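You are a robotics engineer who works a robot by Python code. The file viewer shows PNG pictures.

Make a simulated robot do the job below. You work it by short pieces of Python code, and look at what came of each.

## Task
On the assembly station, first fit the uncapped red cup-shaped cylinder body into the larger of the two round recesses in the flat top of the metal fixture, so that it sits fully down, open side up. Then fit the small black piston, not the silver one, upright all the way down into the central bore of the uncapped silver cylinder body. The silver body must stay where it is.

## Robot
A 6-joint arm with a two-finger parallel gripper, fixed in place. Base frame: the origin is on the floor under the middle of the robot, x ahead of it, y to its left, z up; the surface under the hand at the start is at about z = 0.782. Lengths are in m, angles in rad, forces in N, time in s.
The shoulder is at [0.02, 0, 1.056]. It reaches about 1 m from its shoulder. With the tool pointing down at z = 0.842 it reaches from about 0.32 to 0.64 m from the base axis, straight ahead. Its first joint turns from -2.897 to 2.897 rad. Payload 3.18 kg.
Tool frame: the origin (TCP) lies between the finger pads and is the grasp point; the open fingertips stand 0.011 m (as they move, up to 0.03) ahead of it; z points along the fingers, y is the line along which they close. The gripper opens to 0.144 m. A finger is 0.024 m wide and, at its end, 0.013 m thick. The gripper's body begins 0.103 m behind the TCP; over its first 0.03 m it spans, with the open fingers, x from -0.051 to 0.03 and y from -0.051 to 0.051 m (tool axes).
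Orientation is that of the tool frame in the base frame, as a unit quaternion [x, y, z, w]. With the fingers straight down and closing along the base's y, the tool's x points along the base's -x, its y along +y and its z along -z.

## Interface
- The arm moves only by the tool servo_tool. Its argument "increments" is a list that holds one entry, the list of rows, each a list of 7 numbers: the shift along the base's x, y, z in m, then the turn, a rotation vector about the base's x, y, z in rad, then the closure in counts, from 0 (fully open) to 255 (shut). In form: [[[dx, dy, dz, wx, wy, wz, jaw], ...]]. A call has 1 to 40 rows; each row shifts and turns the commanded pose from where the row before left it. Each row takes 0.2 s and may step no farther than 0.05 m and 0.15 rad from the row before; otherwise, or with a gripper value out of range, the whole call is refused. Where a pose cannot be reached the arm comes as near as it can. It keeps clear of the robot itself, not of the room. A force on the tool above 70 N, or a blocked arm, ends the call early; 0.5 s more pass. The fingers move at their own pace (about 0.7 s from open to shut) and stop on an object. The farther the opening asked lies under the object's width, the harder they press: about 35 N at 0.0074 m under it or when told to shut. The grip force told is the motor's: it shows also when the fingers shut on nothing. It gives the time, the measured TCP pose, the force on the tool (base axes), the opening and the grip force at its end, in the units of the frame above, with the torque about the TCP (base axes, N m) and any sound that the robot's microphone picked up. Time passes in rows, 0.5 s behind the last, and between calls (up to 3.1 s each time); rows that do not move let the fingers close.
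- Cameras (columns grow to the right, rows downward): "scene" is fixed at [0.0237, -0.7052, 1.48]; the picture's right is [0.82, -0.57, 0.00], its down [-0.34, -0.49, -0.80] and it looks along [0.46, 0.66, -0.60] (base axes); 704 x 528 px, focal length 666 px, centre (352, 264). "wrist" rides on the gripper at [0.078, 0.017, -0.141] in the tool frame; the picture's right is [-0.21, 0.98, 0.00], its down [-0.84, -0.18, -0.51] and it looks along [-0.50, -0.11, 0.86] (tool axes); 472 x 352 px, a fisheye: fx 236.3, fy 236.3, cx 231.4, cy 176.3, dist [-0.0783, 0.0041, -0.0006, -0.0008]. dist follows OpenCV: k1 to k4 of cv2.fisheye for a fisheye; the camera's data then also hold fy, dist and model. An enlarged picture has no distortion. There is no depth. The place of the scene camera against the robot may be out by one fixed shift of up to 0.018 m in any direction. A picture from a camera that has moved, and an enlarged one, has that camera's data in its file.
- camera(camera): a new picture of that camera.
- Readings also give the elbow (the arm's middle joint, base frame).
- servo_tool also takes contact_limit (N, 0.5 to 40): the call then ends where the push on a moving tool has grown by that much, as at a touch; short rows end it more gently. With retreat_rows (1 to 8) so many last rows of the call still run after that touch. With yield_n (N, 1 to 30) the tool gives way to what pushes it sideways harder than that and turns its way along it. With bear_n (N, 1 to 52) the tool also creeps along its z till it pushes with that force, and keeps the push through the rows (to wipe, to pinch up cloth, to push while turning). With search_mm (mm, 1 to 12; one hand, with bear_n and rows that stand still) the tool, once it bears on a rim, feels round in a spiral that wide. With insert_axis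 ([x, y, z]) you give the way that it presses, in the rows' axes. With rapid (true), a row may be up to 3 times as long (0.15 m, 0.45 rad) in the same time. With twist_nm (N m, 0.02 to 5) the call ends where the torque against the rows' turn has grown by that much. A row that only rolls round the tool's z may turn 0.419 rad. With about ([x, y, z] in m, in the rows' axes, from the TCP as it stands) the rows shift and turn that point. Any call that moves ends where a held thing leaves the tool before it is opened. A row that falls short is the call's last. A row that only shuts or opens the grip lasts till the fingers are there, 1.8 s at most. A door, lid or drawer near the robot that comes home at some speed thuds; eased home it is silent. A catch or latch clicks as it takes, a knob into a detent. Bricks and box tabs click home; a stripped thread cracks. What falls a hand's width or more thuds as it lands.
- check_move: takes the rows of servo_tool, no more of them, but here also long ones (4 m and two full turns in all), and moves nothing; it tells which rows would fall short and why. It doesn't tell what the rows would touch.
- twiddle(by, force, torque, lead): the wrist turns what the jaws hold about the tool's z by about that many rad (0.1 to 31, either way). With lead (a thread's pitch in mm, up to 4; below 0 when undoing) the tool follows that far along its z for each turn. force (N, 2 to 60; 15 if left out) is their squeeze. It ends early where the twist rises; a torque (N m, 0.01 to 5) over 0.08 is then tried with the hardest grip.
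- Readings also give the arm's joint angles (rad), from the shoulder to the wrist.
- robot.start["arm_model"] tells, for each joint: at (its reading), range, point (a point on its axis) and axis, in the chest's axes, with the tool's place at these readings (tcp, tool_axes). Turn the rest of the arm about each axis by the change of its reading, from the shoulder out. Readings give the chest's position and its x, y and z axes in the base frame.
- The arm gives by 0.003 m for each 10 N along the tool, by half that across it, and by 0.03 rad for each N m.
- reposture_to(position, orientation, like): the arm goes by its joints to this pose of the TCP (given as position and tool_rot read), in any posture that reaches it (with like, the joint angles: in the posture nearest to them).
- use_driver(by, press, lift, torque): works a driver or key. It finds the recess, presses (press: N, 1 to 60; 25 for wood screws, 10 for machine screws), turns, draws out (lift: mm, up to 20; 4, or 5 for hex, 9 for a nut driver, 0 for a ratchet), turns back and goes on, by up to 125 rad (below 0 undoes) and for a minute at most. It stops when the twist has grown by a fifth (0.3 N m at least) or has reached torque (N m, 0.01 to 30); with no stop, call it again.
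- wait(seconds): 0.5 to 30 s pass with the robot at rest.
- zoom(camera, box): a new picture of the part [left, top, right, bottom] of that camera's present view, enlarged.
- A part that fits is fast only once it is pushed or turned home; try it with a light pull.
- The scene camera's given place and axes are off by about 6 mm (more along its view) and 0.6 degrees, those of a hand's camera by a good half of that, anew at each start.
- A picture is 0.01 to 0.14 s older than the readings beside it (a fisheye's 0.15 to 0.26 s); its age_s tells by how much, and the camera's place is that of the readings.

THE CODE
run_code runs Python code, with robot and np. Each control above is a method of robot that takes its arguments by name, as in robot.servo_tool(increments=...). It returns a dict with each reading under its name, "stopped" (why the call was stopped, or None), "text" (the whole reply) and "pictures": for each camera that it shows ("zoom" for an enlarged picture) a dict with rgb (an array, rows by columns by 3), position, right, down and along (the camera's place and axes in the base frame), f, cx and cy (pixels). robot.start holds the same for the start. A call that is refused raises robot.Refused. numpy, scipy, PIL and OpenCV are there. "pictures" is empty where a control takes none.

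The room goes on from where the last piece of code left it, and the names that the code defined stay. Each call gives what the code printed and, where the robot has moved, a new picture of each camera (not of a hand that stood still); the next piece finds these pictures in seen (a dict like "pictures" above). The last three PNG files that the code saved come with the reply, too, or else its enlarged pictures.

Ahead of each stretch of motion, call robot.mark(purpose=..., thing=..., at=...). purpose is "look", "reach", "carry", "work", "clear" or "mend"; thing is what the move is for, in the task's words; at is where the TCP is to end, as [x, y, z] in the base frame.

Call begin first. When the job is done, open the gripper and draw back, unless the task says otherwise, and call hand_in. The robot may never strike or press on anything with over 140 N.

Request:
begin()

```text
The code runs in /workdir/runs/start0.
clock: 0.0
position: [0.4368, 0.0447, 0.9565]
tool_rot: [0.0, 1.0, -0.001, -0.001]
ft_force: [-0.3, -0.4, 0.2]
moment: [0.01, -0.01, 0.0]
grip_width: 0.1436
grip_force: 0.2
joint angles: [-0.106, 0.281, 0.0, 2.039, 0.0, 0.822, 0.106]
elbow: [0.1661, 0.017, 1.4267]
chest position: [-0.0013, -0.0012, 1.0557]
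chest axes: [[1.0, 0.0, 0.0], [0.0, 1.0, 0.0], [0.0, 0.0, 1.0]]
at 0 s; pictures: scene, wrist
```

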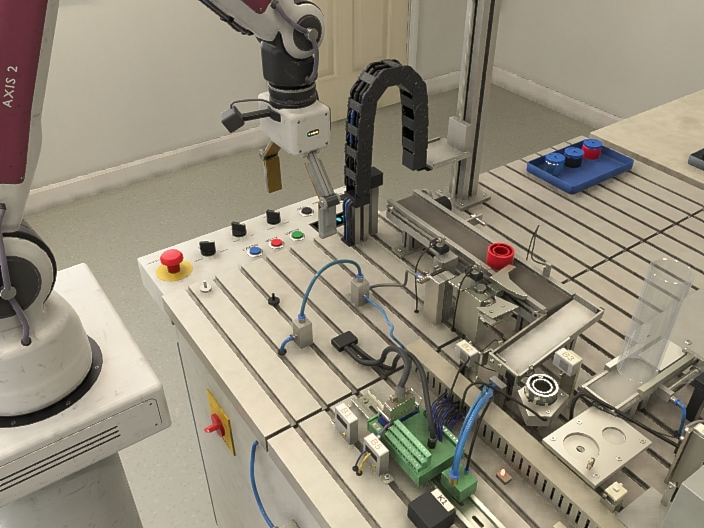

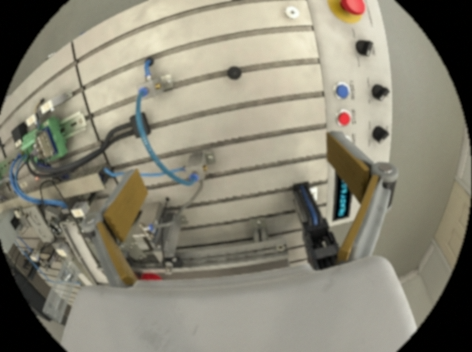

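```python
import numpy as np, cv2
from PIL import Image
print({k:(v if k!='pictures' else None) for k,v in robot.start.items()})
for n,p in robot.start['pictures'].items():
    print(n,{k:v for k,v in p.items() if k!='rgb'})
Z={}
for n,b in dict(cup=[450,215,570,305],body=[490,345,610,435],fix=[535,395,675,500]).items():
    r=robot.zoom(camera='scene',box=b)
    Z[n]=r['pictures']['zoom']
    print({k:v for k,v in Z[n].items() if k!='rgb'},Z[n]['rgb'].shape)
```

```text
{'stopped': None, 'text': 'clock: 0.0\nposition: [0.4368, 0.0447, 0.9565]\ntool_rot: [0.0, 1.0, -0.001, -0.001]\nft_force: [-0.3, -0.4, 0.2]\nmoment: [0.01, -0.01, 0.0]\ngrip_width: 0.1436\ngrip_force: 0.2\njoint angles: [-0.106, 0.281, 0.0, 2.039, 0.0, 0.822, 0.106]\nelbow: [0.1661, 0.017, 1.4267]\nchest position: [-0.0013, -0.0012, 1.0557]\nchest axes: [[1.0, 0.0, 0.0], [0.0, 1.0, 0.0], [0.0, 0.0, 1.0]]', 'clock': 0.0, 'position': [0.4368, 0.0447, 0.9565], 'tool_rot': [0.0, 1.0, -0.001, -0.001], 'ft_force': [-0.3, -0.4, 0.2], 'moment': [0.01, -0.01, 0.0], 'grip_width': 0.1436, 'grip_force': 0.2, 'joint angles': [-0.106, 0.281, 0.0, 2.039, 0.0, 0.822, 0.106], 'elbow': [0.1661, 0.017, 1.4267], 'chest position': [-0.0013, -0.0012, 1.0557], 'chest axes': [[1.0, 0.0, 0.0], [0.0, 1.0, 0.0], [0.0, 0.0, 1.0]], 'pictures': None, 'arm_model': {'at': [-0.10629, 0.28152, 0.0, 2.03785, 0.00035, 0.82188, 0.10594], 'range': [[-2.86234, 2.86234], [-1.46608, 2.05949], [0.0, 0.0], [0.03491, 2.56563], [-2.86234, 2.86234], [-2.00713, 0.95993], [-3.00197, 3.00197]], 'point': [[0.02, 0.0, -0.1684], [0.02, 0.0, 0.0], [0.0526, 0.0035, 0.1134], [0.1653, 0.0155, 0.3673], [0.2696, 0.0267, 0.3221], [0.4363, 0.0444, 0.1663], [0.4364, 0.0445, 0.0963]], 'axis': [[0.0, 0.0, -1.0], [-0.1062, 0.9944, 0.0], [0.0, 0.0, 0.0], [-0.1062, 0.9944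, 0.0], [0.7285, 0.0778, -0.6806], [-0.106, 0.9944, 0.0002], [0.0002, 0.0002, -1.0]], 'slides': [False, False, False, False, False, False, False], 'tcp': [0.4364, 0.0445, -0.0997], 'tool_axes': [[-1.0, -0.0002, -0.0002], [-0.0002, 1.0, 0.0002], [0.0002, 0.0002, -1.0]]}}
scene {'position': array([ 0.0237, -0.7052,  1.48  ]), 'right': array([ 0.8201, -0.5723,  0.    ]), 'down': array([-0.3412, -0.489 , -0.8028]), 'along': array([ 0.4594,  0.6583, -0.5963]), 'f': 666.4, 'cx': 352.0, 'cy': 264.0, 'age_s': 0.099}
wrist {'position': array([0.3577, 0.0616, 1.0992]), 'right': array([0.2092, 0.9779, 0.0012]), 'down': array([ 0.8431, -0.181 ,  0.5063]), 'along': array([ 0.4953, -0.1049, -0.8624]), 'f': 236.3, 'cx': 231.4, 'cy': 176.3, 'fy': 236.3, 'dist': array([-0.0783,  0.0041, -0.0006, -0.0008]), 'model': 'fisheye', 'age_s': 0.201}
{'position': array([ 0.0237, -0.7052,  1.48  ]), 'right': array([ 0.8201, -0.5723,  0.    ]), 'down': array([-0.3412, -0.489 , -0.8028]), 'along': array([ 0.4594,  0.6583, -0.5963]), 'f': 3909.4, 'cx': -574.9, 'cy': 287.5, 'age_s': 0.099} (528, 704, 3)
{'position': array([ 0.0237, -0.7052,  1.48  ]), 'right': array([ 0.8201, -0.5723,  0.    ]), 'down': array([-0.3412, -0.489 , -0.8028]), 'along': array([ 0.4594,  0.6583, -0.5963]), 'f': 3909.4, 'cx': -809.6, 'cy': -475.2, 'age_s': 0.099} (528, 704, 3)
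{'position': array([ 0.0237, -0.7052,  1.48  ]), 'right': array([ 0.8201, -0.5723,  0.    ]), 'down': array([-0.3412, -0.489 , -0.8028]), 'along': array([ 0.4594,  0.6583, -0.5963]), 'f': 3350.9, 'cx': -920.2, 'cy': -658.7, 'age_s': 0.099} (528, 704, 3)
at 0 s; pictures: 002_zoom.png, 003_zoom.png, 004_zoom.png
```

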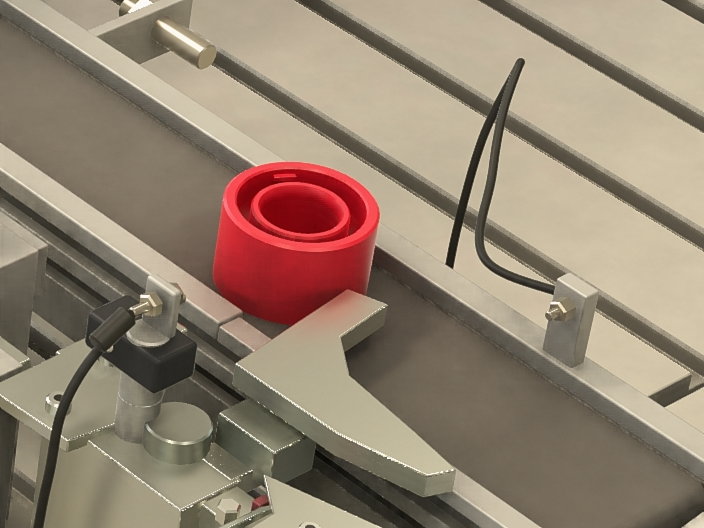

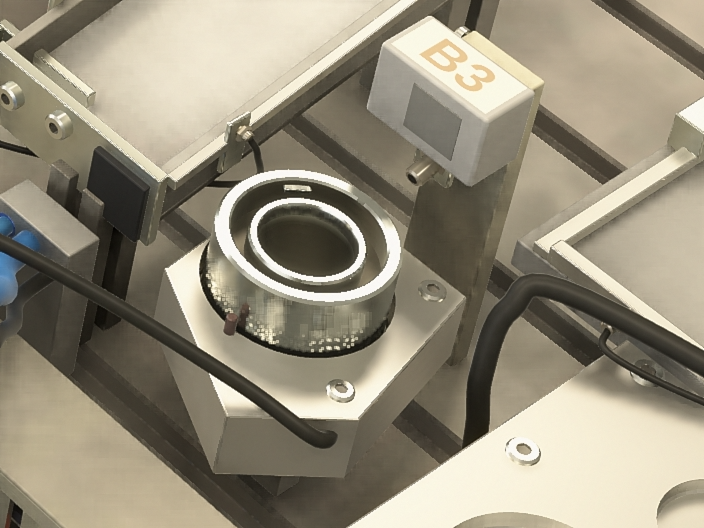

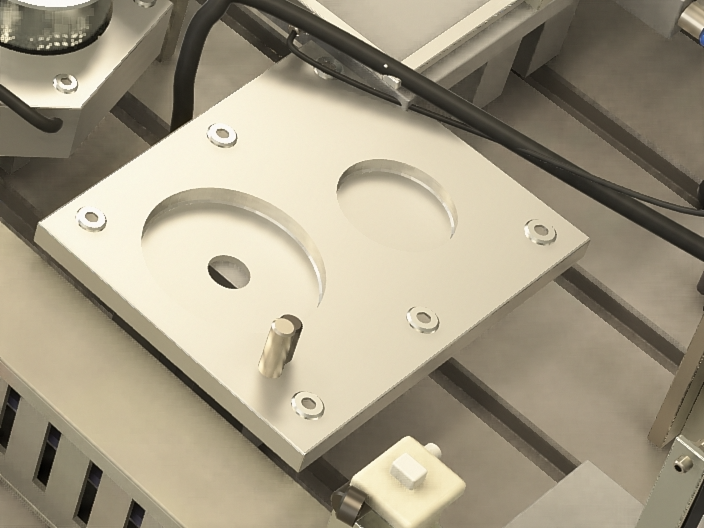

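```python
for n,b in dict(pist=[235,270,315,330],pist2=[170,260,250,320],right=[464,235,704,415]).items():
    r=robot.zoom(camera='scene',box=b)
    Z[n]=r['pictures']['zoom']
```

```text
at 0 s; pictures: 005_zoom.png, 006_zoom.png, 007_zoom.png
```

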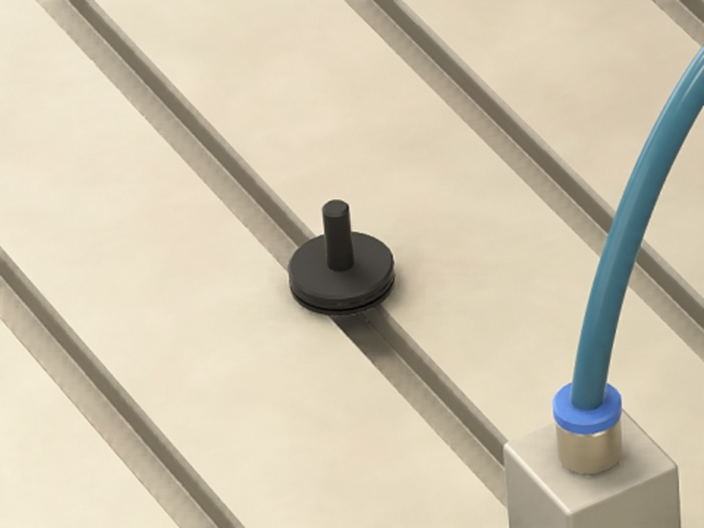

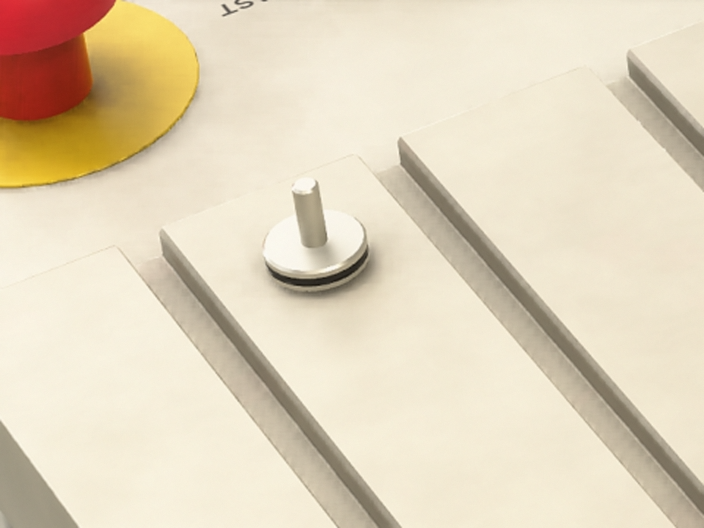

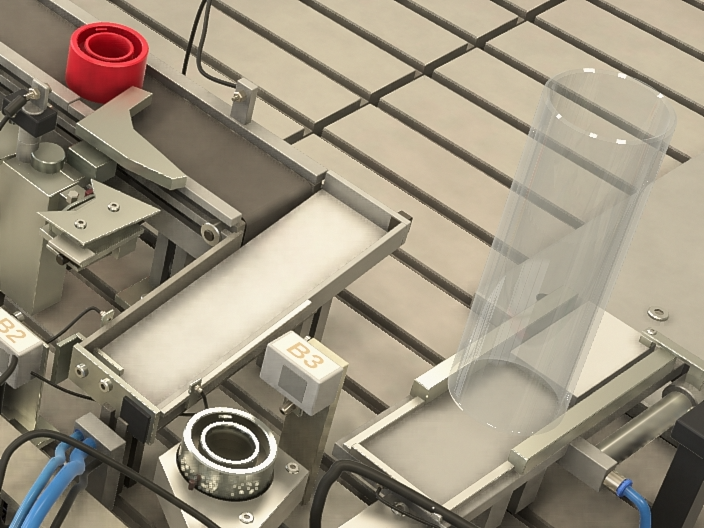

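```python
for n,b in dict(wpist=[205,50,265,95],wpist2=[262,0,322,45],wcup=[110,230,200,297]).items():
    r=robot.zoom(camera='wrist',box=b)
    Z[n]=r['pictures']['zoom']
    print({k:v for k,v in Z[n].items() if k!='rgb'},Z[n]['rgb'].shape)
```

```text
{'position': array([0.3577, 0.0616, 1.0992]), 'right': array([0.2092, 0.9779, 0.0012]), 'down': array([ 0.8431, -0.181 ,  0.5063]), 'along': array([ 0.4953, -0.1049, -0.8624]), 'f': 1615.5, 'cx': 207.1, 'cy': 1025.6, 'age_s': 0.201} (472, 472, 3)
{'position': array([0.3577, 0.0616, 1.0992]), 'right': array([0.2092, 0.9779, 0.0012]), 'down': array([ 0.8431, -0.181 ,  0.5063]), 'along': array([ 0.4953, -0.1049, -0.8624]), 'f': 1031.0, 'cx': -134.3, 'cy': 1138.2, 'age_s': 0.201} (472, 472, 3)
{'position': array([0.3577, 0.0616, 1.0992]), 'right': array([0.2092, 0.9779, 0.0012]), 'down': array([ 0.8431, -0.181 ,  0.5063]), 'along': array([ 0.4953, -0.1049, -0.8624]), 'f': 883.3, 'cx': 592.6, 'cy': -161.9, 'age_s': 0.201} (472, 472, 3)
at 0 s; pictures: 008_zoom.png, 009_zoom.png, 010_zoom.png
```

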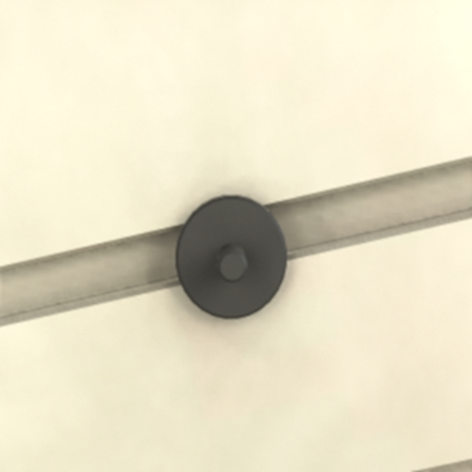

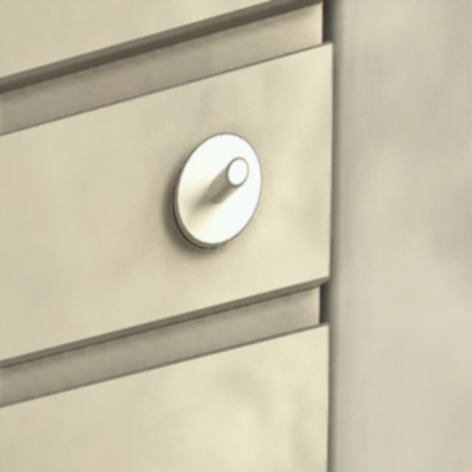

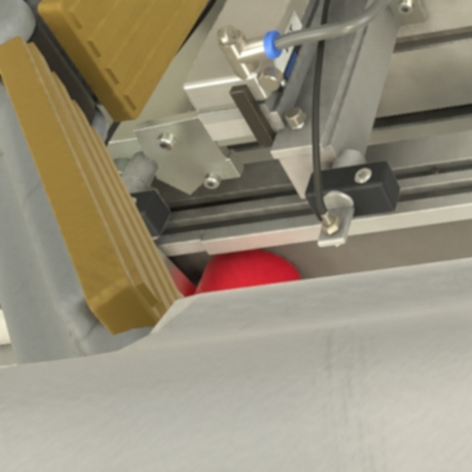

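```python
from scipy.spatial.transform import Rotation as Rot
from scipy.optimize import least_squares
def ray(p,u,v):
    if p.get('model')=='fisheye':
        K=np.array([[p['f'],0,p['cx']],[0,p['fy'],p['cy']],[0,0,1.]])
        xy=cv2.fisheye.undistortPoints(np.array([[[u,v]]],float),K,np.array(p['dist'],float))[0,0]
    else: xy=((u-p['cx'])/p['f'],(v-p['cy'])/p['f'])
    d=np.array(p['right'])*xy[0]+np.array(p['down'])*xy[1]+np.array(p['along'])
    return np.array(p['position'],float),d/np.linalg.norm(d)
def atz(p,u,v,z):
    o,d=ray(p,u,v); return o+d*(z-o[2])/d[2]
def proj(p,X):
    X=np.atleast_2d(X)-np.array(p['position'])
    x,y,z=X@np.array(p['right']),X@np.array(p['down']),X@np.array(p['along'])
    if p.get('model')=='fisheye':
        r=np.hypot(x,y); th=np.arctan2(r,z); k=p['dist']
        td=th*(1+k[0]*th**2+k[1]*th**4+k[2]*th**6+k[3]*th**8)
        return np.c_[p['cx']+p['f']*td*x/r,p['cy']+p['fy']*td*y/r]
    return np.c_[p['cx']+p['f']*x/z,p['cy']+p['f']*y/z]
def tri(*obs):
    A=np.zeros((3,3));b=np.zeros(3);R=[ray(*o) for o in obs]
    for o,d in R:
        M=np.eye(3)-np.outer(d,d);A+=M;b+=M@o
    X=np.linalg.solve(A,b)
    return X,[float(np.linalg.norm(np.cross(X-o,d))) for o,d in R]
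np.set_printoptions(precision=4,suppress=True)
S0=robot.start['pictures']['scene'];W0=robot.start['pictures']['wrist']
print('black top',tri((Z['pist'],336,207),(Z['wpist'],233,265)))
print('black disc',tri((Z['pist'],341,264),(Z['wpist'],231,257)))
print('silver top',tri((Z['pist2'],305,185),(Z['wpist2'],238,170)))
print('silver disc',tri((Z['pist2'],315,241),(Z['wpist2'],219,189)))
for n,s,w in [('blue',(255,250),(343,91)),('red',(276,242),(344,119)),('estop',(171,256),(352,4))]:
    print(n,tri((S0,*s),(W0,*w)))
for z in [0.80,0.82,0.84,0.86,0.88,0.90]:
    print(z,'cup',atz(Z['cup'],301,206,z),np.linalg.norm(atz(Z['cup'],222,200,z)-atz(Z['cup'],380,212,z)),'body',atz(Z['body'],308,236,z),np.linalg.norm(atz(Z['body'],215,226,z)-atz(Z['body'],401,246,z)),'fix',atz(Z['fix'],234,262,z))
```

```text
black top (array([0.3921, 0.0578, 0.7972]), [0.007033687641605349, 0.007033687641605383])
black disc (array([0.392 , 0.0577, 0.7838]), [0.007028195559860422, 0.007028195559860504])
silver top (array([0.3148, 0.1501, 0.8021]), [0.007267744422292942, 0.00726774442229295])
silver disc (array([0.3149, 0.1502, 0.7884]), [0.007251690420811651, 0.007251690420811618])
blue (array([0.4409, 0.2157, 0.7725]), [0.007259242866724967, 0.0072592428667249695])
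red (array([0.4871, 0.2166, 0.7703]), [0.005998384521389041, 0.005998384521388897])
estop (array([0.2978, 0.2393, 0.8075]), [0.0040093239395594055, 0.004009323939559393])
0.8 cup [ 0.7866 -0.0713  0.8   ] 0.04671906131807767 body [ 0.6024 -0.3335  0.8   ] 0.04260567253044128 fix [ 0.5632 -0.4331  0.8   ]
0.82 cup [ 0.7642 -0.0899  0.82  ] 0.045344971279310774 body [ 0.5854 -0.3445  0.82  ] 0.041352564514840096 fix [ 0.5474 -0.4411  0.82  ]
0.84 cup [ 0.7418 -0.1086  0.84  ] 0.04397088124054387 body [ 0.5684 -0.3554  0.84  ] 0.040099456499238906 fix [ 0.5315 -0.4491  0.84  ]
0.86 cup [ 0.7193 -0.1272  0.86  ] 0.04259679120177673 body [ 0.5514 -0.3663  0.86  ] 0.03884634848363772 fix [ 0.5156 -0.4572  0.86  ]
0.88 cup [ 0.6969 -0.1459  0.88  ] 0.04122270116300975 body [ 0.5343 -0.3773  0.88  ] 0.0375932404680365 fix [ 0.4998 -0.4652  0.88  ]
0.9 cup [ 0.6744 -0.1645  0.9   ] 0.03984861112424286 body [ 0.5173 -0.3882  0.9   ] 0.03634013245243523 fix [ 0.4839 -0.4732  0.9   ]
at 0 s; pictures: none, as the robot has not moved
```

```python
for n,b in dict(grip=[210,100,410,250],fing=[250,140,390,245],conv=[380,170,620,350]).items():
    r=robot.zoom(camera='scene',box=b)
    Z[n]=r['pictures']['zoom']
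T=np.array(robot.start['position'])
for s in (-1,1):
    print(proj(Z['fing'],[T+[dx,s*0.072,-0.011] for dx in (-.012,.012)]),proj(W0,[T+[dx,s*0.072,-0.011] for dx in (-.012,.012)]))
```

```text
[[304.5561 484.939 ]
 [375.6304 457.9549]] [[139.1362 169.7915]
 [149.8913 194.3582]]
[[ 58.971  271.517 ]
 [126.2259 249.1877]] [[323.6258 133.7928]
 [324.7025 162.2128]]
at 0 s; pictures: 011_zoom.png, 012_zoom.png, 013_zoom.png
```

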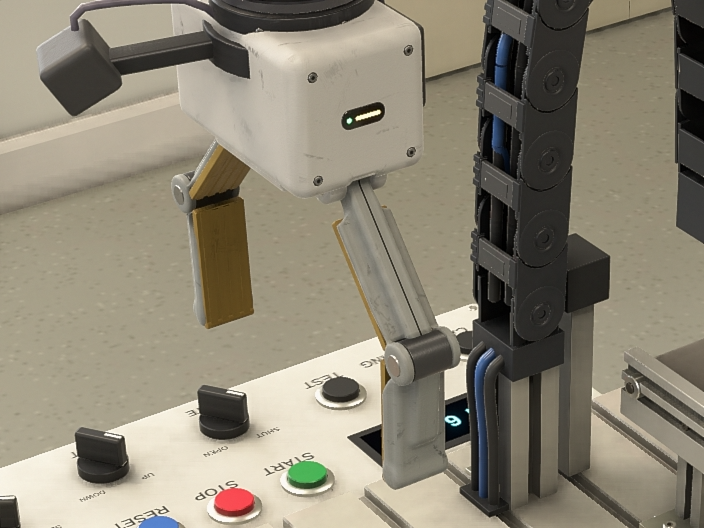

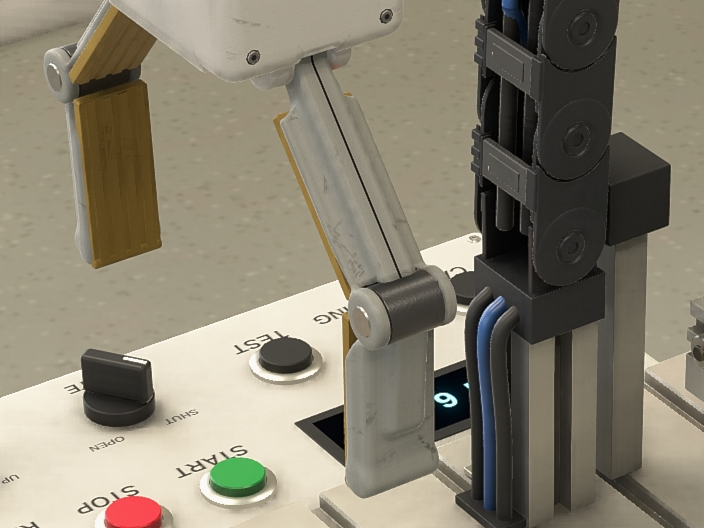

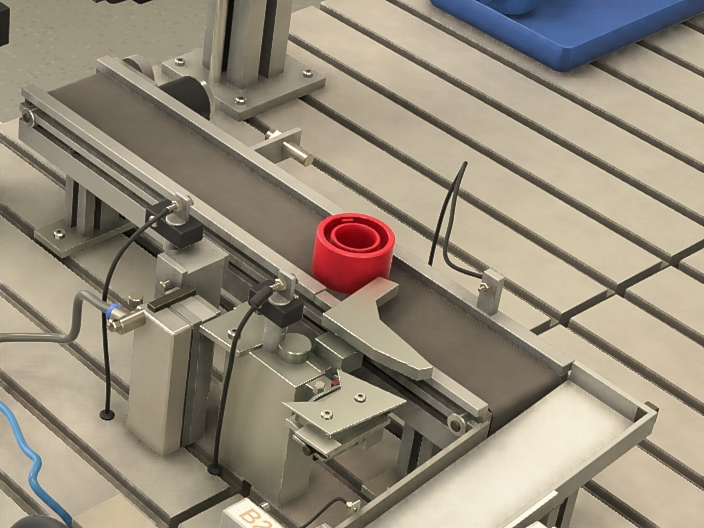

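```python
for n,b in dict(wfl=[100,150,180,230],wfr=[300,110,380,190],wmid=[120,140,240,260]).items():
    r=robot.zoom(camera='wrist',box=b)
    Z[n]=r['pictures']['zoom']
    print(n,{k:v for k,v in Z[n].items() if k in('f','cx','cy')})
print(proj(Z['wfl'],[T+[dx,-0.072,-0.011] for dx in (-.012,.012)]),proj(Z['wfr'],[T+[dx,0.072,-0.011] for dx in (-.012,.012)]))
print(r['text'])
```

```text
wfl {'f': 1079.2, 'cx': 711.7, 'cy': 160.4}
wfr {'f': 954.4, 'cx': -287.6, 'cy': 371.5}
wmid {'f': 795.5, 'cx': 441.1, 'cy': 138.3}
[[261.2971 128.6276]
 [318.9044 247.4235]] [[116.4264 185.2827]
 [116.363  310.508 ]]
3.37 times; it has an f, cx and cy of its own
at 0 s; pictures: 014_zoom.png, 015_zoom.png, 016_zoom.png
```

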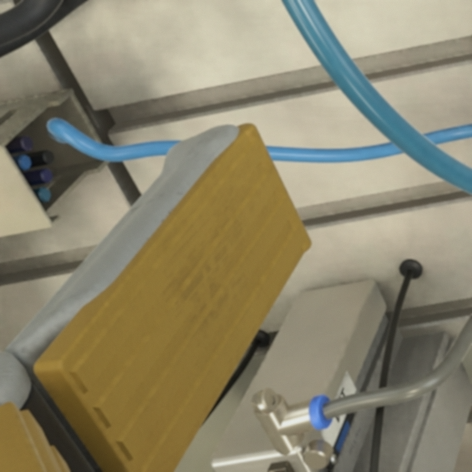

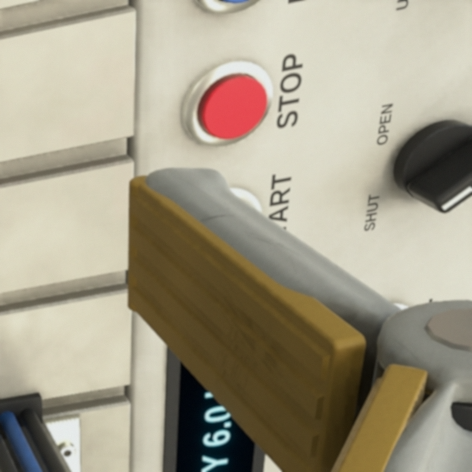

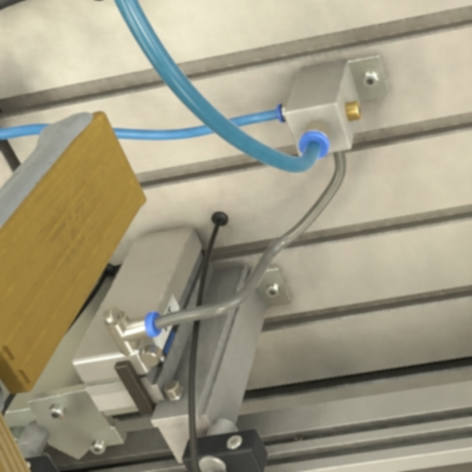

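```python
def isw(p): return abs(p['position'][1]+0.7052)>1e-3 or abs(p['position'][2]-1.48)>1e-3
CAL=dict(s=np.zeros(6),w=np.zeros(6))
def cor(p,cal=None):
    cal=cal or CAL; c=cal['w' if isw(p) else 's']
    R=np.c_[p['right'],p['down'],p['along']]; U,_,Vt=np.linalg.svd(R); R=U@Vt
    q=dict(p); q['position']=np.array(p['position'])+R@c[:3]
    R2=R@Rot.from_rotvec(c[3:]).as_matrix(); q['right'],q['down'],q['along']=R2.T
    return q
OBS={'btop':[(Z['pist'],336,207),(Z['wpist'],233,265)],
 'stop':[(Z['pist2'],305,185),(Z['wpist2'],238,170)],
 'grom':[(Z['conv'],107,415),(Z['wfl'],411,269)],
 'scr1':[(Z['cup'],58,401),(Z['wcup'],166,141)],
 'redb':[(Z['fing'],132,511),(Z['wfr'],234,107)],
}
ZPRI={'grom':(0.784,0.004)}
# finger tip corners: (pic,u,v,pose,sx,sy,key)
def pose(r): return np.array(r['position']),Rot.from_quat(r['tool_rot']).as_matrix()
P0=pose(robot.start)
FOBS=[(Z['wfl'],255,125,P0,1,-1,'open'),(Z['wfl'],313,244,P0,-1,-1,'open'),(Z['wfr'],129,181,P0,1,1,'open'),(Z['wfr'],128,307,P0,-1,1,'open'),
      (Z['fing'],96,269,P0,1,1,'open'),(Z['fing'],162,247,P0,-1,1,'open')]
FPRI={'open':(0.073,0.011,0.002)}
def ba(verbose=True):
    names=list(OBS); fk=list(FPRI)
    x0=np.r_[CAL['s'],CAL['w'],np.ravel([tri(*[(cor(p),u,v) for p,u,v in OBS[n]])[0] for n in names]),np.ravel([FPRI[k][:2] for k in fk])]
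    def res(x,show=False):
        cal=dict(s=x[:6],w=x[6:12]); out=[x[:3]/np.array([.01,.01,.014]),x[3:6]/.008,x[6:9]/.003,x[9:12]/.005]
        X=x[12:12+3*len(names)].reshape(-1,3); F=x[12+3*len(names):].reshape(-1,2); cache={}
        def err(p,u,v,Xw):
            if id(p) not in cache: cache[id(p)]=cor(p,cal)
            o,d=ray(cache[id(p)],u,v); e=Xw-o; return e-d*(e@d)
        for n,Xn in zip(names,X):
            es=[err(p,u,v,Xn) for p,u,v in OBS[n]]; out+=[e/.0004 for e in es]
            if n in ZPRI: out.append([(Xn[2]-ZPRI[n][0])/ZPRI[n][1]])
            if show: print(n,Xn,np.round([np.linalg.norm(e)*1e3 for e in es],2))
        for p,u,v,(t,R),sx,sy,k in FOBS:
            h,tip=F[fk.index(k)]; e=err(p,u,v,t+R@[sx*.012,sy*h,tip]); out.append(e/.0007)
            if show: print('  f',k,'w' if isw(p) else 's',np.round(e*1e3,2))
        for k,f in zip(fk,F):
            out.append([(f[0]-FPRI[k][0])/.003,(f[1]-FPRI[k][1])/FPRI[k][2]])
            if show: print(k,f)
        return np.concatenate(out)
    s=least_squares(res,x0,x_scale=.001,loss='soft_l1',f_scale=2)
    CAL['s'],CAL['w']=s.x[:6],s.x[6:12]
    if verbose: res(s.x,True); print(CAL)
    return dict(zip(names,s.x[12:12+3*len(names)].reshape(-1,3)))
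PT=ba()
c=cor(Z['cup']);f=cor(Z['fix']);b=cor(Z['body'])
for z in (.885,.895,.905): print('cup',atz(c,301,206,z),np.linalg.norm(atz(c,222,200,z)-atz(c,380,212,z)))
print('defl',[atz(c,*uv,.882) for uv in [(348,290),(387,304),(235,364),(343,338)]])
print('post',atz(c,160,282,.89),atz(c,576,282,.89))
print('recess',atz(f,234,262,.83),'pin',atz(f,270,368,.83),'body',atz(b,308,236,.84))
print('tube',atz(cor(Z['right']),510,400,.84))
```

```text
btop [0.3868 0.0591 0.7999] [0.13 0.13]
stop [0.3097 0.1533 0.8001] [0.05 0.05]
grom [ 0.5628 -0.0937  0.7823] [0.15 0.14]
scr1 [ 0.5901 -0.1548  0.8666] [0.09 0.09]
redb [0.4786 0.2133 0.7787] [0.05 0.05]
  f open w [-0.03 -0.03  0.  ]
  f open w [0.17 0.01 0.09]
  f open w [-0.2   0.11 -0.04]
  f open w [-0.03  0.04 -0.01]
  f open s [-0.02 -0.05 -0.09]
  f open s [ 0.14 -0.11 -0.06]
open [0.0727 0.0102]
{'s': array([-0.008 ,  0.002 , -0.0054,  0.0012, -0.0033,  0.0019]), 'w': array([-0.0003,  0.0007,  0.0014, -0.0011, -0.0011, -0.003 ])}
cup [ 0.6816 -0.1459  0.885 ] 0.04097788266713341
cup [ 0.6704 -0.1553  0.895 ] 0.04029105817873392
cup [ 0.6592 -0.1647  0.905 ] 0.03960423369033466
defl [array([ 0.668 , -0.1768,  0.882 ]), array([ 0.6718, -0.1869,  0.882 ]), array([ 0.6222, -0.1827,  0.882 ]), array([ 0.6522, -0.1906,  0.882 ])]
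post [ 0.6226 -0.154   0.89  ] [ 0.7091 -0.2147  0.89  ]
recess [ 0.5289 -0.4418  0.83  ] pin [ 0.5118 -0.4664  0.83  ] body [ 0.558  -0.3518  0.84  ]
tube [ 0.6803 -0.4071  0.84  ]
at 0 s; pictures: none, as the robot has not moved
```

```python
AM=robot.start['arm_model']; CH=np.array([0,0,1.056])
def fk(q):
    t=np.array(AM['tcp'],float);R=np.array(AM['tool_axes'],float).T
    for i in range(6,-1,-1):
        a=np.array(AM['axis'][i],float)
        if np.linalg.norm(a)<.5: continue
        M=Rot.from_rotvec(a/np.linalg.norm(a)*(q[i]-AM['at'][i])).as_matrix();p=np.array(AM['point'][i])
        t=p+M@(t-p);R=M@R
    return t+CH,R
def ik(t,R,q0=None):
    q0=np.array(AM['at']) if q0 is None else q0
    def r(q):
        a,B=fk(q);return np.r_[a-t,.3*Rot.from_matrix(B@R.T).as_rotvec(),q[2]]
    s=least_squares(r,q0);return s.x,s.cost
RD=np.diag([-1.,1,-1])
def ori(yaw,lean): return Rot.from_rotvec([0,0,yaw]).as_matrix()@Rot.from_rotvec([0,-lean,0]).as_matrix()@RD
print(ori(0,.2)[:,2])
for n,t,yaws in [('cup',[.662,-.159,.917],[0,-.23]),('cuphi',[.655,-.159,.97],[0]),('fix',[.525,-.442,.868],[0.03,-1.25]),('fixhi',[.525,-.442,.92],[0.03,-1.25]),('body',[.558,-.352,.86],[0,-.56,-1.]),('bodyhi',[.558,-.352,.92],[0,-.56])]:
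  for yaw in yaws:
    print(n,yaw,[(l,round(ik(np.array(t),ori(yaw,l))[0][5],3)) for l in (0,.05,.1,.15,.2,.25,.3)])
```

```text
[ 0.1987  0.     -0.9801]
cup 0 [(0, np.float64(1.203)), (0.05, np.float64(1.113)), (0.1, np.float64(1.024)), (0.15, np.float64(0.938)), (0.2, np.float64(0.853)), (0.25, np.float64(0.769)), (0.3, np.float64(0.687))]
cup -0.23 [(0, np.float64(1.203)), (0.05, np.float64(1.11)), (0.1, np.float64(1.019)), (0.15, np.float64(0.929)), (0.2, np.float64(0.841)), (0.25, np.float64(0.753)), (0.3, np.float64(0.666))]
cuphi 0 [(0, np.float64(1.303)), (0.05, np.float64(1.212)), (0.1, np.float64(1.125)), (0.15, np.float64(1.039)), (0.2, np.float64(0.955)), (0.25, np.float64(0.872)), (0.3, np.float64(0.791))]
fix 0.03 [(0, np.float64(1.137)), (0.05, np.float64(1.067)), (0.1, np.float64(1.0)), (0.15, np.float64(0.937)), (0.2, np.float64(0.877)), (0.25, np.float64(0.82)), (0.3, np.float64(0.769))]
fix -1.25 [(0, np.float64(1.138)), (0.05, np.float64(1.055)), (0.1, np.float64(0.975)), (0.15, np.float64(0.898)), (0.2, np.float64(0.824)), (0.25, np.float64(0.753)), (0.3, np.float64(0.685))]
fixhi 0.03 [(0, np.float64(1.245)), (0.05, np.float64(1.173)), (0.1, np.float64(1.106)), (0.15, np.float64(1.041)), (0.2, np.float64(0.98)), (0.25, np.float64(0.922)), (0.3, np.float64(0.868))]
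fixhi -1.25 [(0, np.float64(1.245)), (0.05, np.float64(1.161)), (0.1, np.float64(1.08)), (0.15, np.float64(1.003)), (0.2, np.float64(0.928)), (0.25, np.float64(0.856)), (0.3, np.float64(0.787))]
body 0 [(0, np.float64(1.03)), (0.05, np.float64(0.956)), (0.1, np.float64(0.884)), (0.15, np.float64(0.814)), (0.2, np.float64(0.747)), (0.25, np.float64(0.683)), (0.3, np.float64(0.622))]
body -0.56 [(0, np.float64(1.03)), (0.05, np.float64(0.941)), (0.1, np.float64(0.853)), (0.15, np.float64(0.766)), (0.2, np.float64(0.68)), (0.25, np.float64(0.593)), (0.3, np.float64(0.507))]
body -1.0 [(0, np.float64(1.03)), (0.05, np.float64(0.949)), (0.1, np.float64(0.87)), (0.15, np.float64(0.792)), (0.2, np.float64(0.716)), (0.25, np.float64(0.642)), (0.3, np.float64(0.571))]
bodyhi 0 [(0, np.float64(1.151)), (0.05, np.float64(1.077)), (0.1, np.float64(1.006)), (0.15, np.float64(0.936)), (0.2, np.float64(0.868)), (0.25, np.float64(0.803)), (0.3, np.float64(0.741))]
bodyhi -0.56 [(0, np.float64(1.151)), (0.05, np.float64(1.063)), (0.1, np.float64(0.975)), (0.15, np.float64(0.889)), (0.2, np.float64(0.804)), (0.25, np.float64(0.718)), (0.3, np.float64(0.633))]
at 0 s; pictures: none, as the robot has not moved
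```

```python
from scipy.interpolate import CubicSpline, PchipInterpolator
from scipy.spatial.transform import Slerp
ST=dict(r=robot.start,jaw=0)
def plan(pts,R1=None,jaw=None,n=10,Rs=None,jfrac=(0,1)):
    t0,R0=pose(ST['r']); P=np.vstack([t0,np.atleast_2d(pts)])
    d=np.r_[0,np.cumsum(np.maximum(np.linalg.norm(np.diff(P,axis=0),axis=1),1e-6)**.7)];d/=d[-1]
    sp=PchipInterpolator(d,P)
    sl=Slerp(d,Rot.from_matrix([R0]+list(Rs))) if Rs is not None else Slerp([0,1],Rot.from_matrix([R0,R0 if R1 is None else R1]))
    u=np.linspace(0,1,n+1);s=np.clip(.35*u+.65*(3*u**2-2*u**3),0,1)
    X=sp(s);Q=sl(s);j0=ST['jaw'];j1=j0 if jaw is None else jaw
    return [[*map(float,X[i+1]-X[i]),*map(float,(Q[i+1]*Q[i].inv()).as_rotvec()),float(round(j0+(j1-j0)*np.clip((u[i+1]-jfrac[0])/(jfrac[1]-jfrac[0]),0,1)))] for i in range(n)]
def run(rows,**k):
    r=robot.servo_tool(increments=[rows],**k);ST['r']=r;ST['jaw']=rows[-1][6];print(r['text']);return r
Rg=ori(0,.2)
H=np.array([.651,-.159,.963])
rows=plan([[.55,-.06,.975],H],Rg,140,n=11)
ck=robot.check_move(increments=[rows]);print(ck['text'])
```

```text
every row is in reach
at 0 s; pictures: scene, wrist
```

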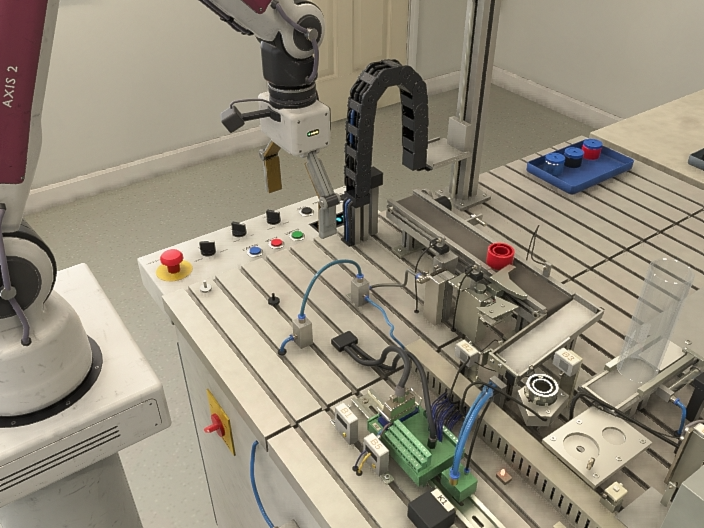

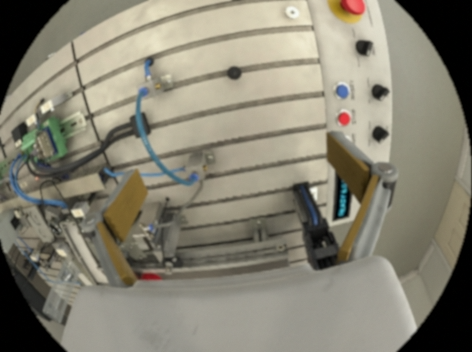

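```python
robot.mark(purpose='reach',thing='red cup-shaped cylinder body',at=H.tolist())
r=run(rows);P1=pose(r);W1=r['pictures']['wrist']
def zoomat(name,cam,X,w,ref=None):
    p=S0 if cam=='scene' else (ref or robot.camera(camera='wrist')['pictures']['wrist'])
    u,v=proj(cor(p),X)[0];h=w*.75 if cam=='scene' else w
    Wd,Hd=(704,528) if cam=='scene' else (472,352)
    l=int(np.clip(u-w/2,0,Wd-w));t=int(np.clip(v-h/2,0,Hd-h))
    Z[name]=robot.zoom(camera=cam,box=[l,t,l+w,int(t+h)])['pictures']['zoom'];return Z[name]
zoomat('c1w','wrist',[.666,-.159,.90],100)
zoomat('c1s','scene',[.660,-.159,.92],120)
zoomat('f1w','wrist',[.55,-.39,.83],70)
print({k:v for k,v in W1.items() if k!='rgb'}, P1[1].T@(W1['position']-P1[0]),P0[1].T@(W0['position']-P0[0]))
```

```text
clock: 2.8
position: [0.6518, -0.1596, 0.9626]
tool_rot: [0.0, 0.995, 0.001, 0.098]
ft_force: [0.2, -0.6, -0.3]
moment: [0.03, -0.03, -0.01]
grip_width: 0.0648
grip_force: 0.0
joint angles: [0.269, 0.693, 0.0, 1.326, 0.068, 0.935, -0.304]
elbow: [0.2905, -0.0749, 1.3349]
joints allow a turn about the tool's z of: [3.316, -2.618]
chest position: [-0.0013, -0.0012, 1.0557]
chest axes: [[1.0, 0.0, 0.0], [0.0, 1.0, 0.0], [0.0, 0.0, 1.0]]
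Traceback (most recent call last):
  File "code10", line 3, in <module>
    r=run(rows);P1=pose(r);W1=r['pictures']['wrist']
                              ~~~~~~~~~~~~~^^^^^^^^^
KeyError: 'wrist'
at 3 s; pictures: scene, wrist
```

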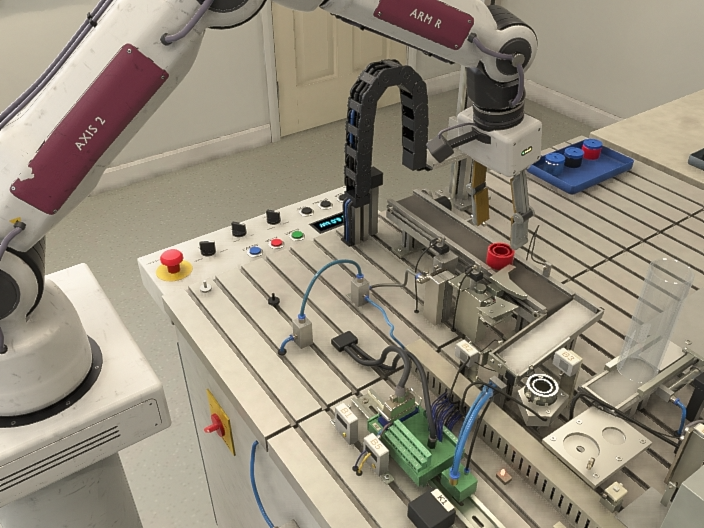

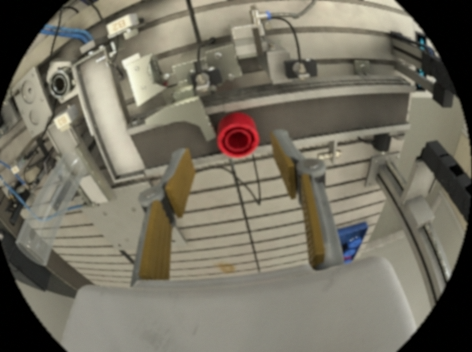

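```python
W1=seen['wrist']
def zoomat(name,cam,X,w,ref=None):
    p=S0 if cam=='scene' else (ref or robot.camera(camera='wrist')['pictures']['wrist'])
    u,v=proj(cor(p),X)[0];h=w*.75 if cam=='scene' else w
    Wd,Hd=(704,528) if cam=='scene' else (472,352)
    l=int(np.clip(u-w/2,0,Wd-w));t=int(np.clip(v-h/2,0,Hd-h))
    Z[name]=robot.zoom(camera=cam,box=[l,t,l+w,int(t+h)])['pictures']['zoom'];return Z[name]
Z['c1w']=robot.zoom(camera='wrist',box=[172,70,292,190])['pictures']['zoom']
zoomat('c1s','scene',[.660,-.159,.92],120)
Z['f1w']=robot.zoom(camera='wrist',box=[15,58,85,128])['pictures']['zoom']
print({k:v for k,v in W1.items() if k!='rgb'}, P1[1].T@(W1['position']-P1[0]),P0[1].T@(W0['position']-P0[0]))
print({k:v for k,v in Z['f1w'].items() if k!='rgb'})
print(P1[1].T@np.c_[W1['right'],W1['down'],W1['along']],P0[1].T@np.c_[W0['right'],W0['down'],W0['along']])
```

```text
{'position': array([ 0.5464, -0.1424,  1.086 ]), 'right': array([0.2023, 0.9784, 0.0434]), 'down': array([ 0.7279, -0.1798,  0.6617]), 'along': array([ 0.6552, -0.1022, -0.7485]), 'f': 236.3, 'cx': 231.4, 'cy': 176.3, 'fy': 236.3, 'dist': array([-0.0783,  0.0041, -0.0006, -0.0008]), 'model': 'fisheye', 'age_s': 0.177} [ 0.0793  0.0175 -0.1416] [ 0.0794  0.0166 -0.1426]
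{'position': array([ 0.5464, -0.1424,  1.086 ]), 'right': array([0.2023, 0.9784, 0.0434]), 'down': array([ 0.7279, -0.1798,  0.6617]), 'along': array([ 0.6552, -0.1022, -0.7485]), 'f': 249.3, 'cx': 534.5, 'cy': 534.5, 'age_s': 0.177}
[[-0.2067 -0.843  -0.4966]
 [ 0.9784 -0.1786 -0.1038]
 [-0.0012 -0.5073  0.8617]] [[-0.2092 -0.8421 -0.497 ]
 [ 0.9779 -0.182  -0.1032]
 [-0.0036 -0.5076  0.8616]]
at 3 s; pictures: 021_zoom.png, 022_zoom.png, 023_zoom.png
```

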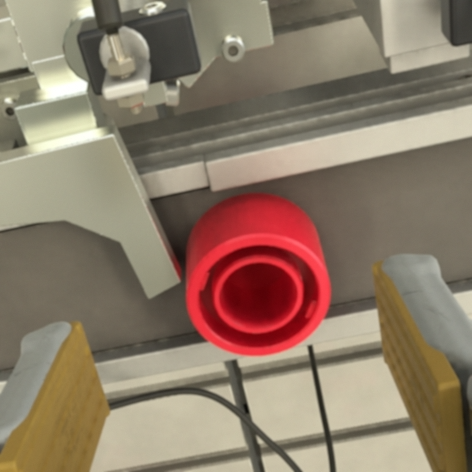

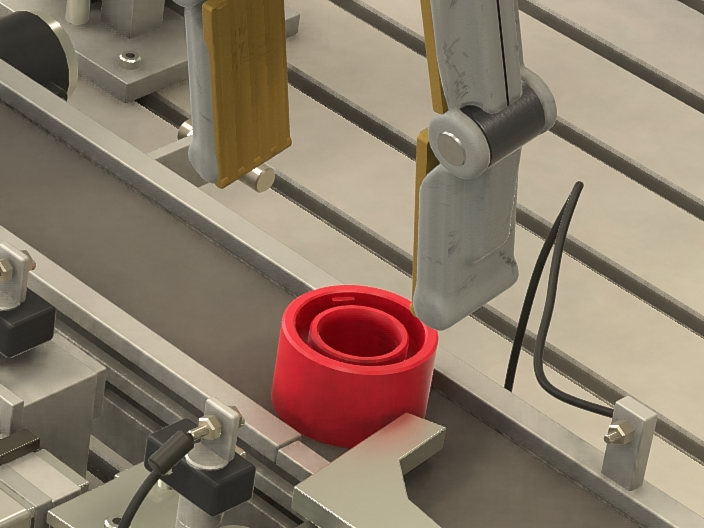

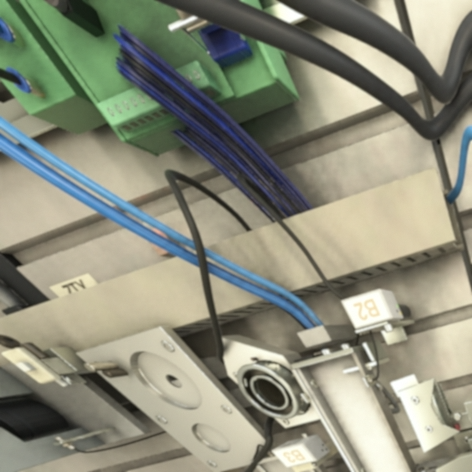

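```python
Z['f1w2']=robot.zoom(camera='wrist',box=[18,80,42,104])['pictures']['zoom']
Z['b1w']=robot.zoom(camera='wrist',box=[46,68,74,96])['pictures']['zoom']
Z['c1w2']=robot.zoom(camera='wrist',box=[195,100,265,170])['pictures']['zoom']
for n in ('f1w2','b1w','c1w2'): print(Z[n]['f'])
```

```text
903.8
1187.2
1501.1
at 3 s; pictures: 024_zoom.png, 025_zoom.png, 026_zoom.png
```

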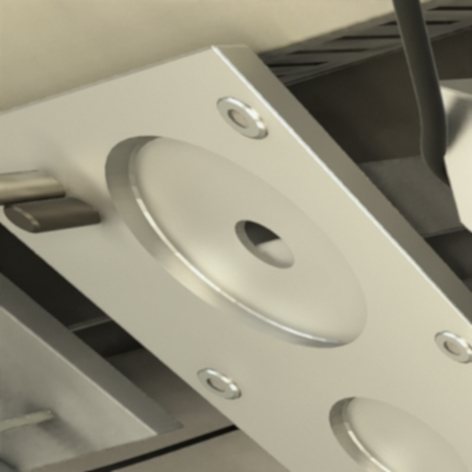

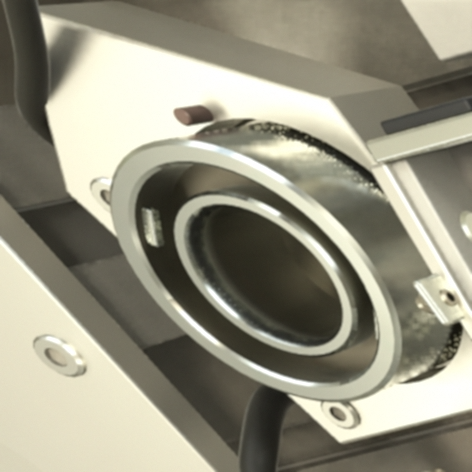

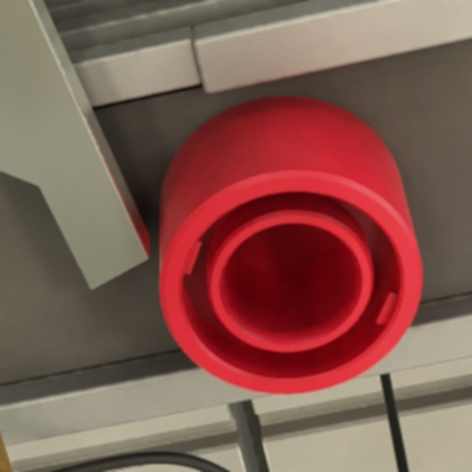

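```python
OBS.update({
 'fs1':[(Z['fix'],92,218),(Z['f1w2'],241,117)],
 'fs2':[(Z['fix'],222,134),(Z['b1w'],58,356)],
 'fs3':[(Z['fix'],423,318),(Z['f1w2'],218,383)],
 'fhole':[(Z['fix'],229,272),(Z['f1w2'],265,244)],
 'fcorner':[(Z['fix'],36,226),(Z['f1w2'],214,45)],
 'bs1':[(Z['body'],432,290),(Z['b1w'],340,414)],
 'd1':[(Z['cup'],348,289),(Z['c1w2'],148,259)],
 'd2':[(Z['cup'],388,305),(Z['c1w2'],92,290)],
 'd3':[(Z['cup'],342,337),(Z['c1w2'],40,186)],
 'd4':[(Z['cup'],235,364),(Z['c1w'],112,134)],
 'rail':[(Z['cup'],243,313),(Z['c1w2'],204,93)],
})
FOBS+=[(Z['c1w'],80,322,P1,1,-1,'65'),(Z['c1w'],110,410,P1,-1,-1,'65'),(Z['c1w'],372,263,P1,1,1,'65'),(Z['c1w'],383,358,P1,-1,1,'65'),
       (Z['c1s'],221,189,P1,1,1,'65'),(Z['c1s'],292,145,P1,-1,1,'65')]
FPRI['65']=(0.033,0.027,0.005)
PT=ba()
def circ(c,rad,n=90,a0=0,a1=2*np.pi):
    a=np.linspace(a0,a1,n,endpoint=False);return np.array(c)+rad*np.c_[np.cos(a),np.sin(a),0*a]
def fitcirc(obs,c0,r0,zfix=None):
    def res(x):
        z=x[2] if zfix is None else zfix
        return [np.linalg.norm(atz(cor(p),u,v,z)[:2]-x[:2])-x[3] for p,pts in obs for u,v in pts]
    s=least_squares(res,np.r_[c0,r0],x_scale=.001,loss='soft_l1',f_scale=.0003);return s.x,np.std(s.fun)
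def overlay(fn,items,scale=2):
    ims=[]
    for p,cs in items:
        im=cv2.resize(np.ascontiguousarray(p['rgb']),None,fx=scale,fy=scale,interpolation=cv2.INTER_CUBIC)
        for X in cs:
            for u,v in proj(cor(p),X): cv2.circle(im,(int(round(u*scale)),int(round(v*scale))),1,(0,255,0),-1)
        ims.append(im)
    h=max(i.shape[0] for i in ims)
    Image.fromarray(np.hstack([np.pad(i,((0,h-i.shape[0]),(0,0),(0,0))) for i in ims])).save(fn)
CUP,e=fitcirc([(Z['cup'],[(222,200),(380,212),(293,162),(310,250)]),(Z['c1w2'],[(160,285),(424,277),(292,170),(292,394)])],[.666,-.159,.9],.02);print('cup',CUP,e)
BODY,e=fitcirc([(Z['body'],[(215,228),(401,245),(298,170),(320,302)]),(Z['b1w'],[(111,195),(178,140),(403,338),(335,400)])],[.558,-.352,.84],.02);print('body',BODY,e)
REC,e=fitcirc([(Z['fix'],[(141,243),(210,187),(326,275),(160,204),(290,218),(320,305)]),(Z['f1w2'],[(105,170),(145,135),(330,348),(367,315),(200,297)])],[.53,-.44,.83],.021);print('rec',REC,e)
overlay('a.png',[(Z[k],[circ(CUP[:3],CUP[3]),circ(CUP[:3]-[0,0,.025],CUP[3])]) for k in ('cup','c1w2')],1.5)
overlay('b.png',[(Z[k],[circ(REC[:3],REC[3])]) for k in ('fix','f1w2')],1.5)
overlay('c.png',[(Z[k],[circ(BODY[:3],BODY[3]),circ(BODY[:3],.0105)]) for k in ('body','b1w')],1.5)
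```

```text
btop [0.3864 0.0592 0.7987] [0.15 0.15]
stop [0.3088 0.1543 0.7987] [0.12 0.12]
grom [ 0.5631 -0.0949  0.7811] [0.13 0.12]
scr1 [ 0.5906 -0.1564  0.866 ] [0.18 0.18]
redb [0.479  0.2147 0.7768] [0.3 0.3]
fs1 [ 0.5097 -0.4176  0.8317] [0.25 0.25]
fs2 [ 0.5559 -0.4187  0.832 ] [0.08 0.08]
fs3 [ 0.5507 -0.4821  0.8321] [0. 0.]
fhole [ 0.5287 -0.4449  0.8261] [0.01 0.01]
fcorner [ 0.4985 -0.4109  0.83  ] [0.22 0.22]
bs1 [ 0.5757 -0.3771  0.8317] [0.3 0.3]
d1 [ 0.6721 -0.1761  0.8789] [0.06 0.06]
d2 [ 0.6761 -0.1865  0.8783] [0.04 0.04]
d3 [ 0.6563 -0.1893  0.8783] [0.21 0.21]
d4 [ 0.6256 -0.1823  0.8789] [0.04 0.04]
rail [ 0.6497 -0.1617  0.8719] [0. 0.]
  f open w [ 0.14  0.25 -0.08]
  f open w [ 0.22  0.28 -0.03]
  f open w [-0.34  0.19 -0.08]
  f open w [-0.31  0.19 -0.11]
  f open s [-0.03  0.07  0.09]
  f open s [0.03 0.07 0.12]
  f 65 w [-0.11 -0.2  -0.01]
  f 65 w [ 0.23 -0.34  0.3 ]
  f 65 w [ 0.14 -0.44  0.04]
  f 65 w [ 0.52 -0.14  0.4 ]
  f 65 s [-0.08 -0.19 -0.29]
  f 65 s [-0.47  0.21 -0.34]
open [0.0731 0.0103]
65 [0.0331 0.0299]
{'s': array([-0.0058,  0.001 , -0.0114, -0.0005, -0.0048,  0.0029]), 'w': array([-0.0005,  0.0012,  0.0002,  0.0005, -0.0016, -0.0013])}
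cup [ 0.6748 -0.1539  0.8915  0.0202] 0.0001845847816133917
body [ 0.5527 -0.358   0.8465  0.02  ] 0.0002115015522666316
rec [ 0.5287 -0.4451  0.831   0.0213] 0.00018611838769934443
at 3 s; pictures: a.png, b.png, c.png
```

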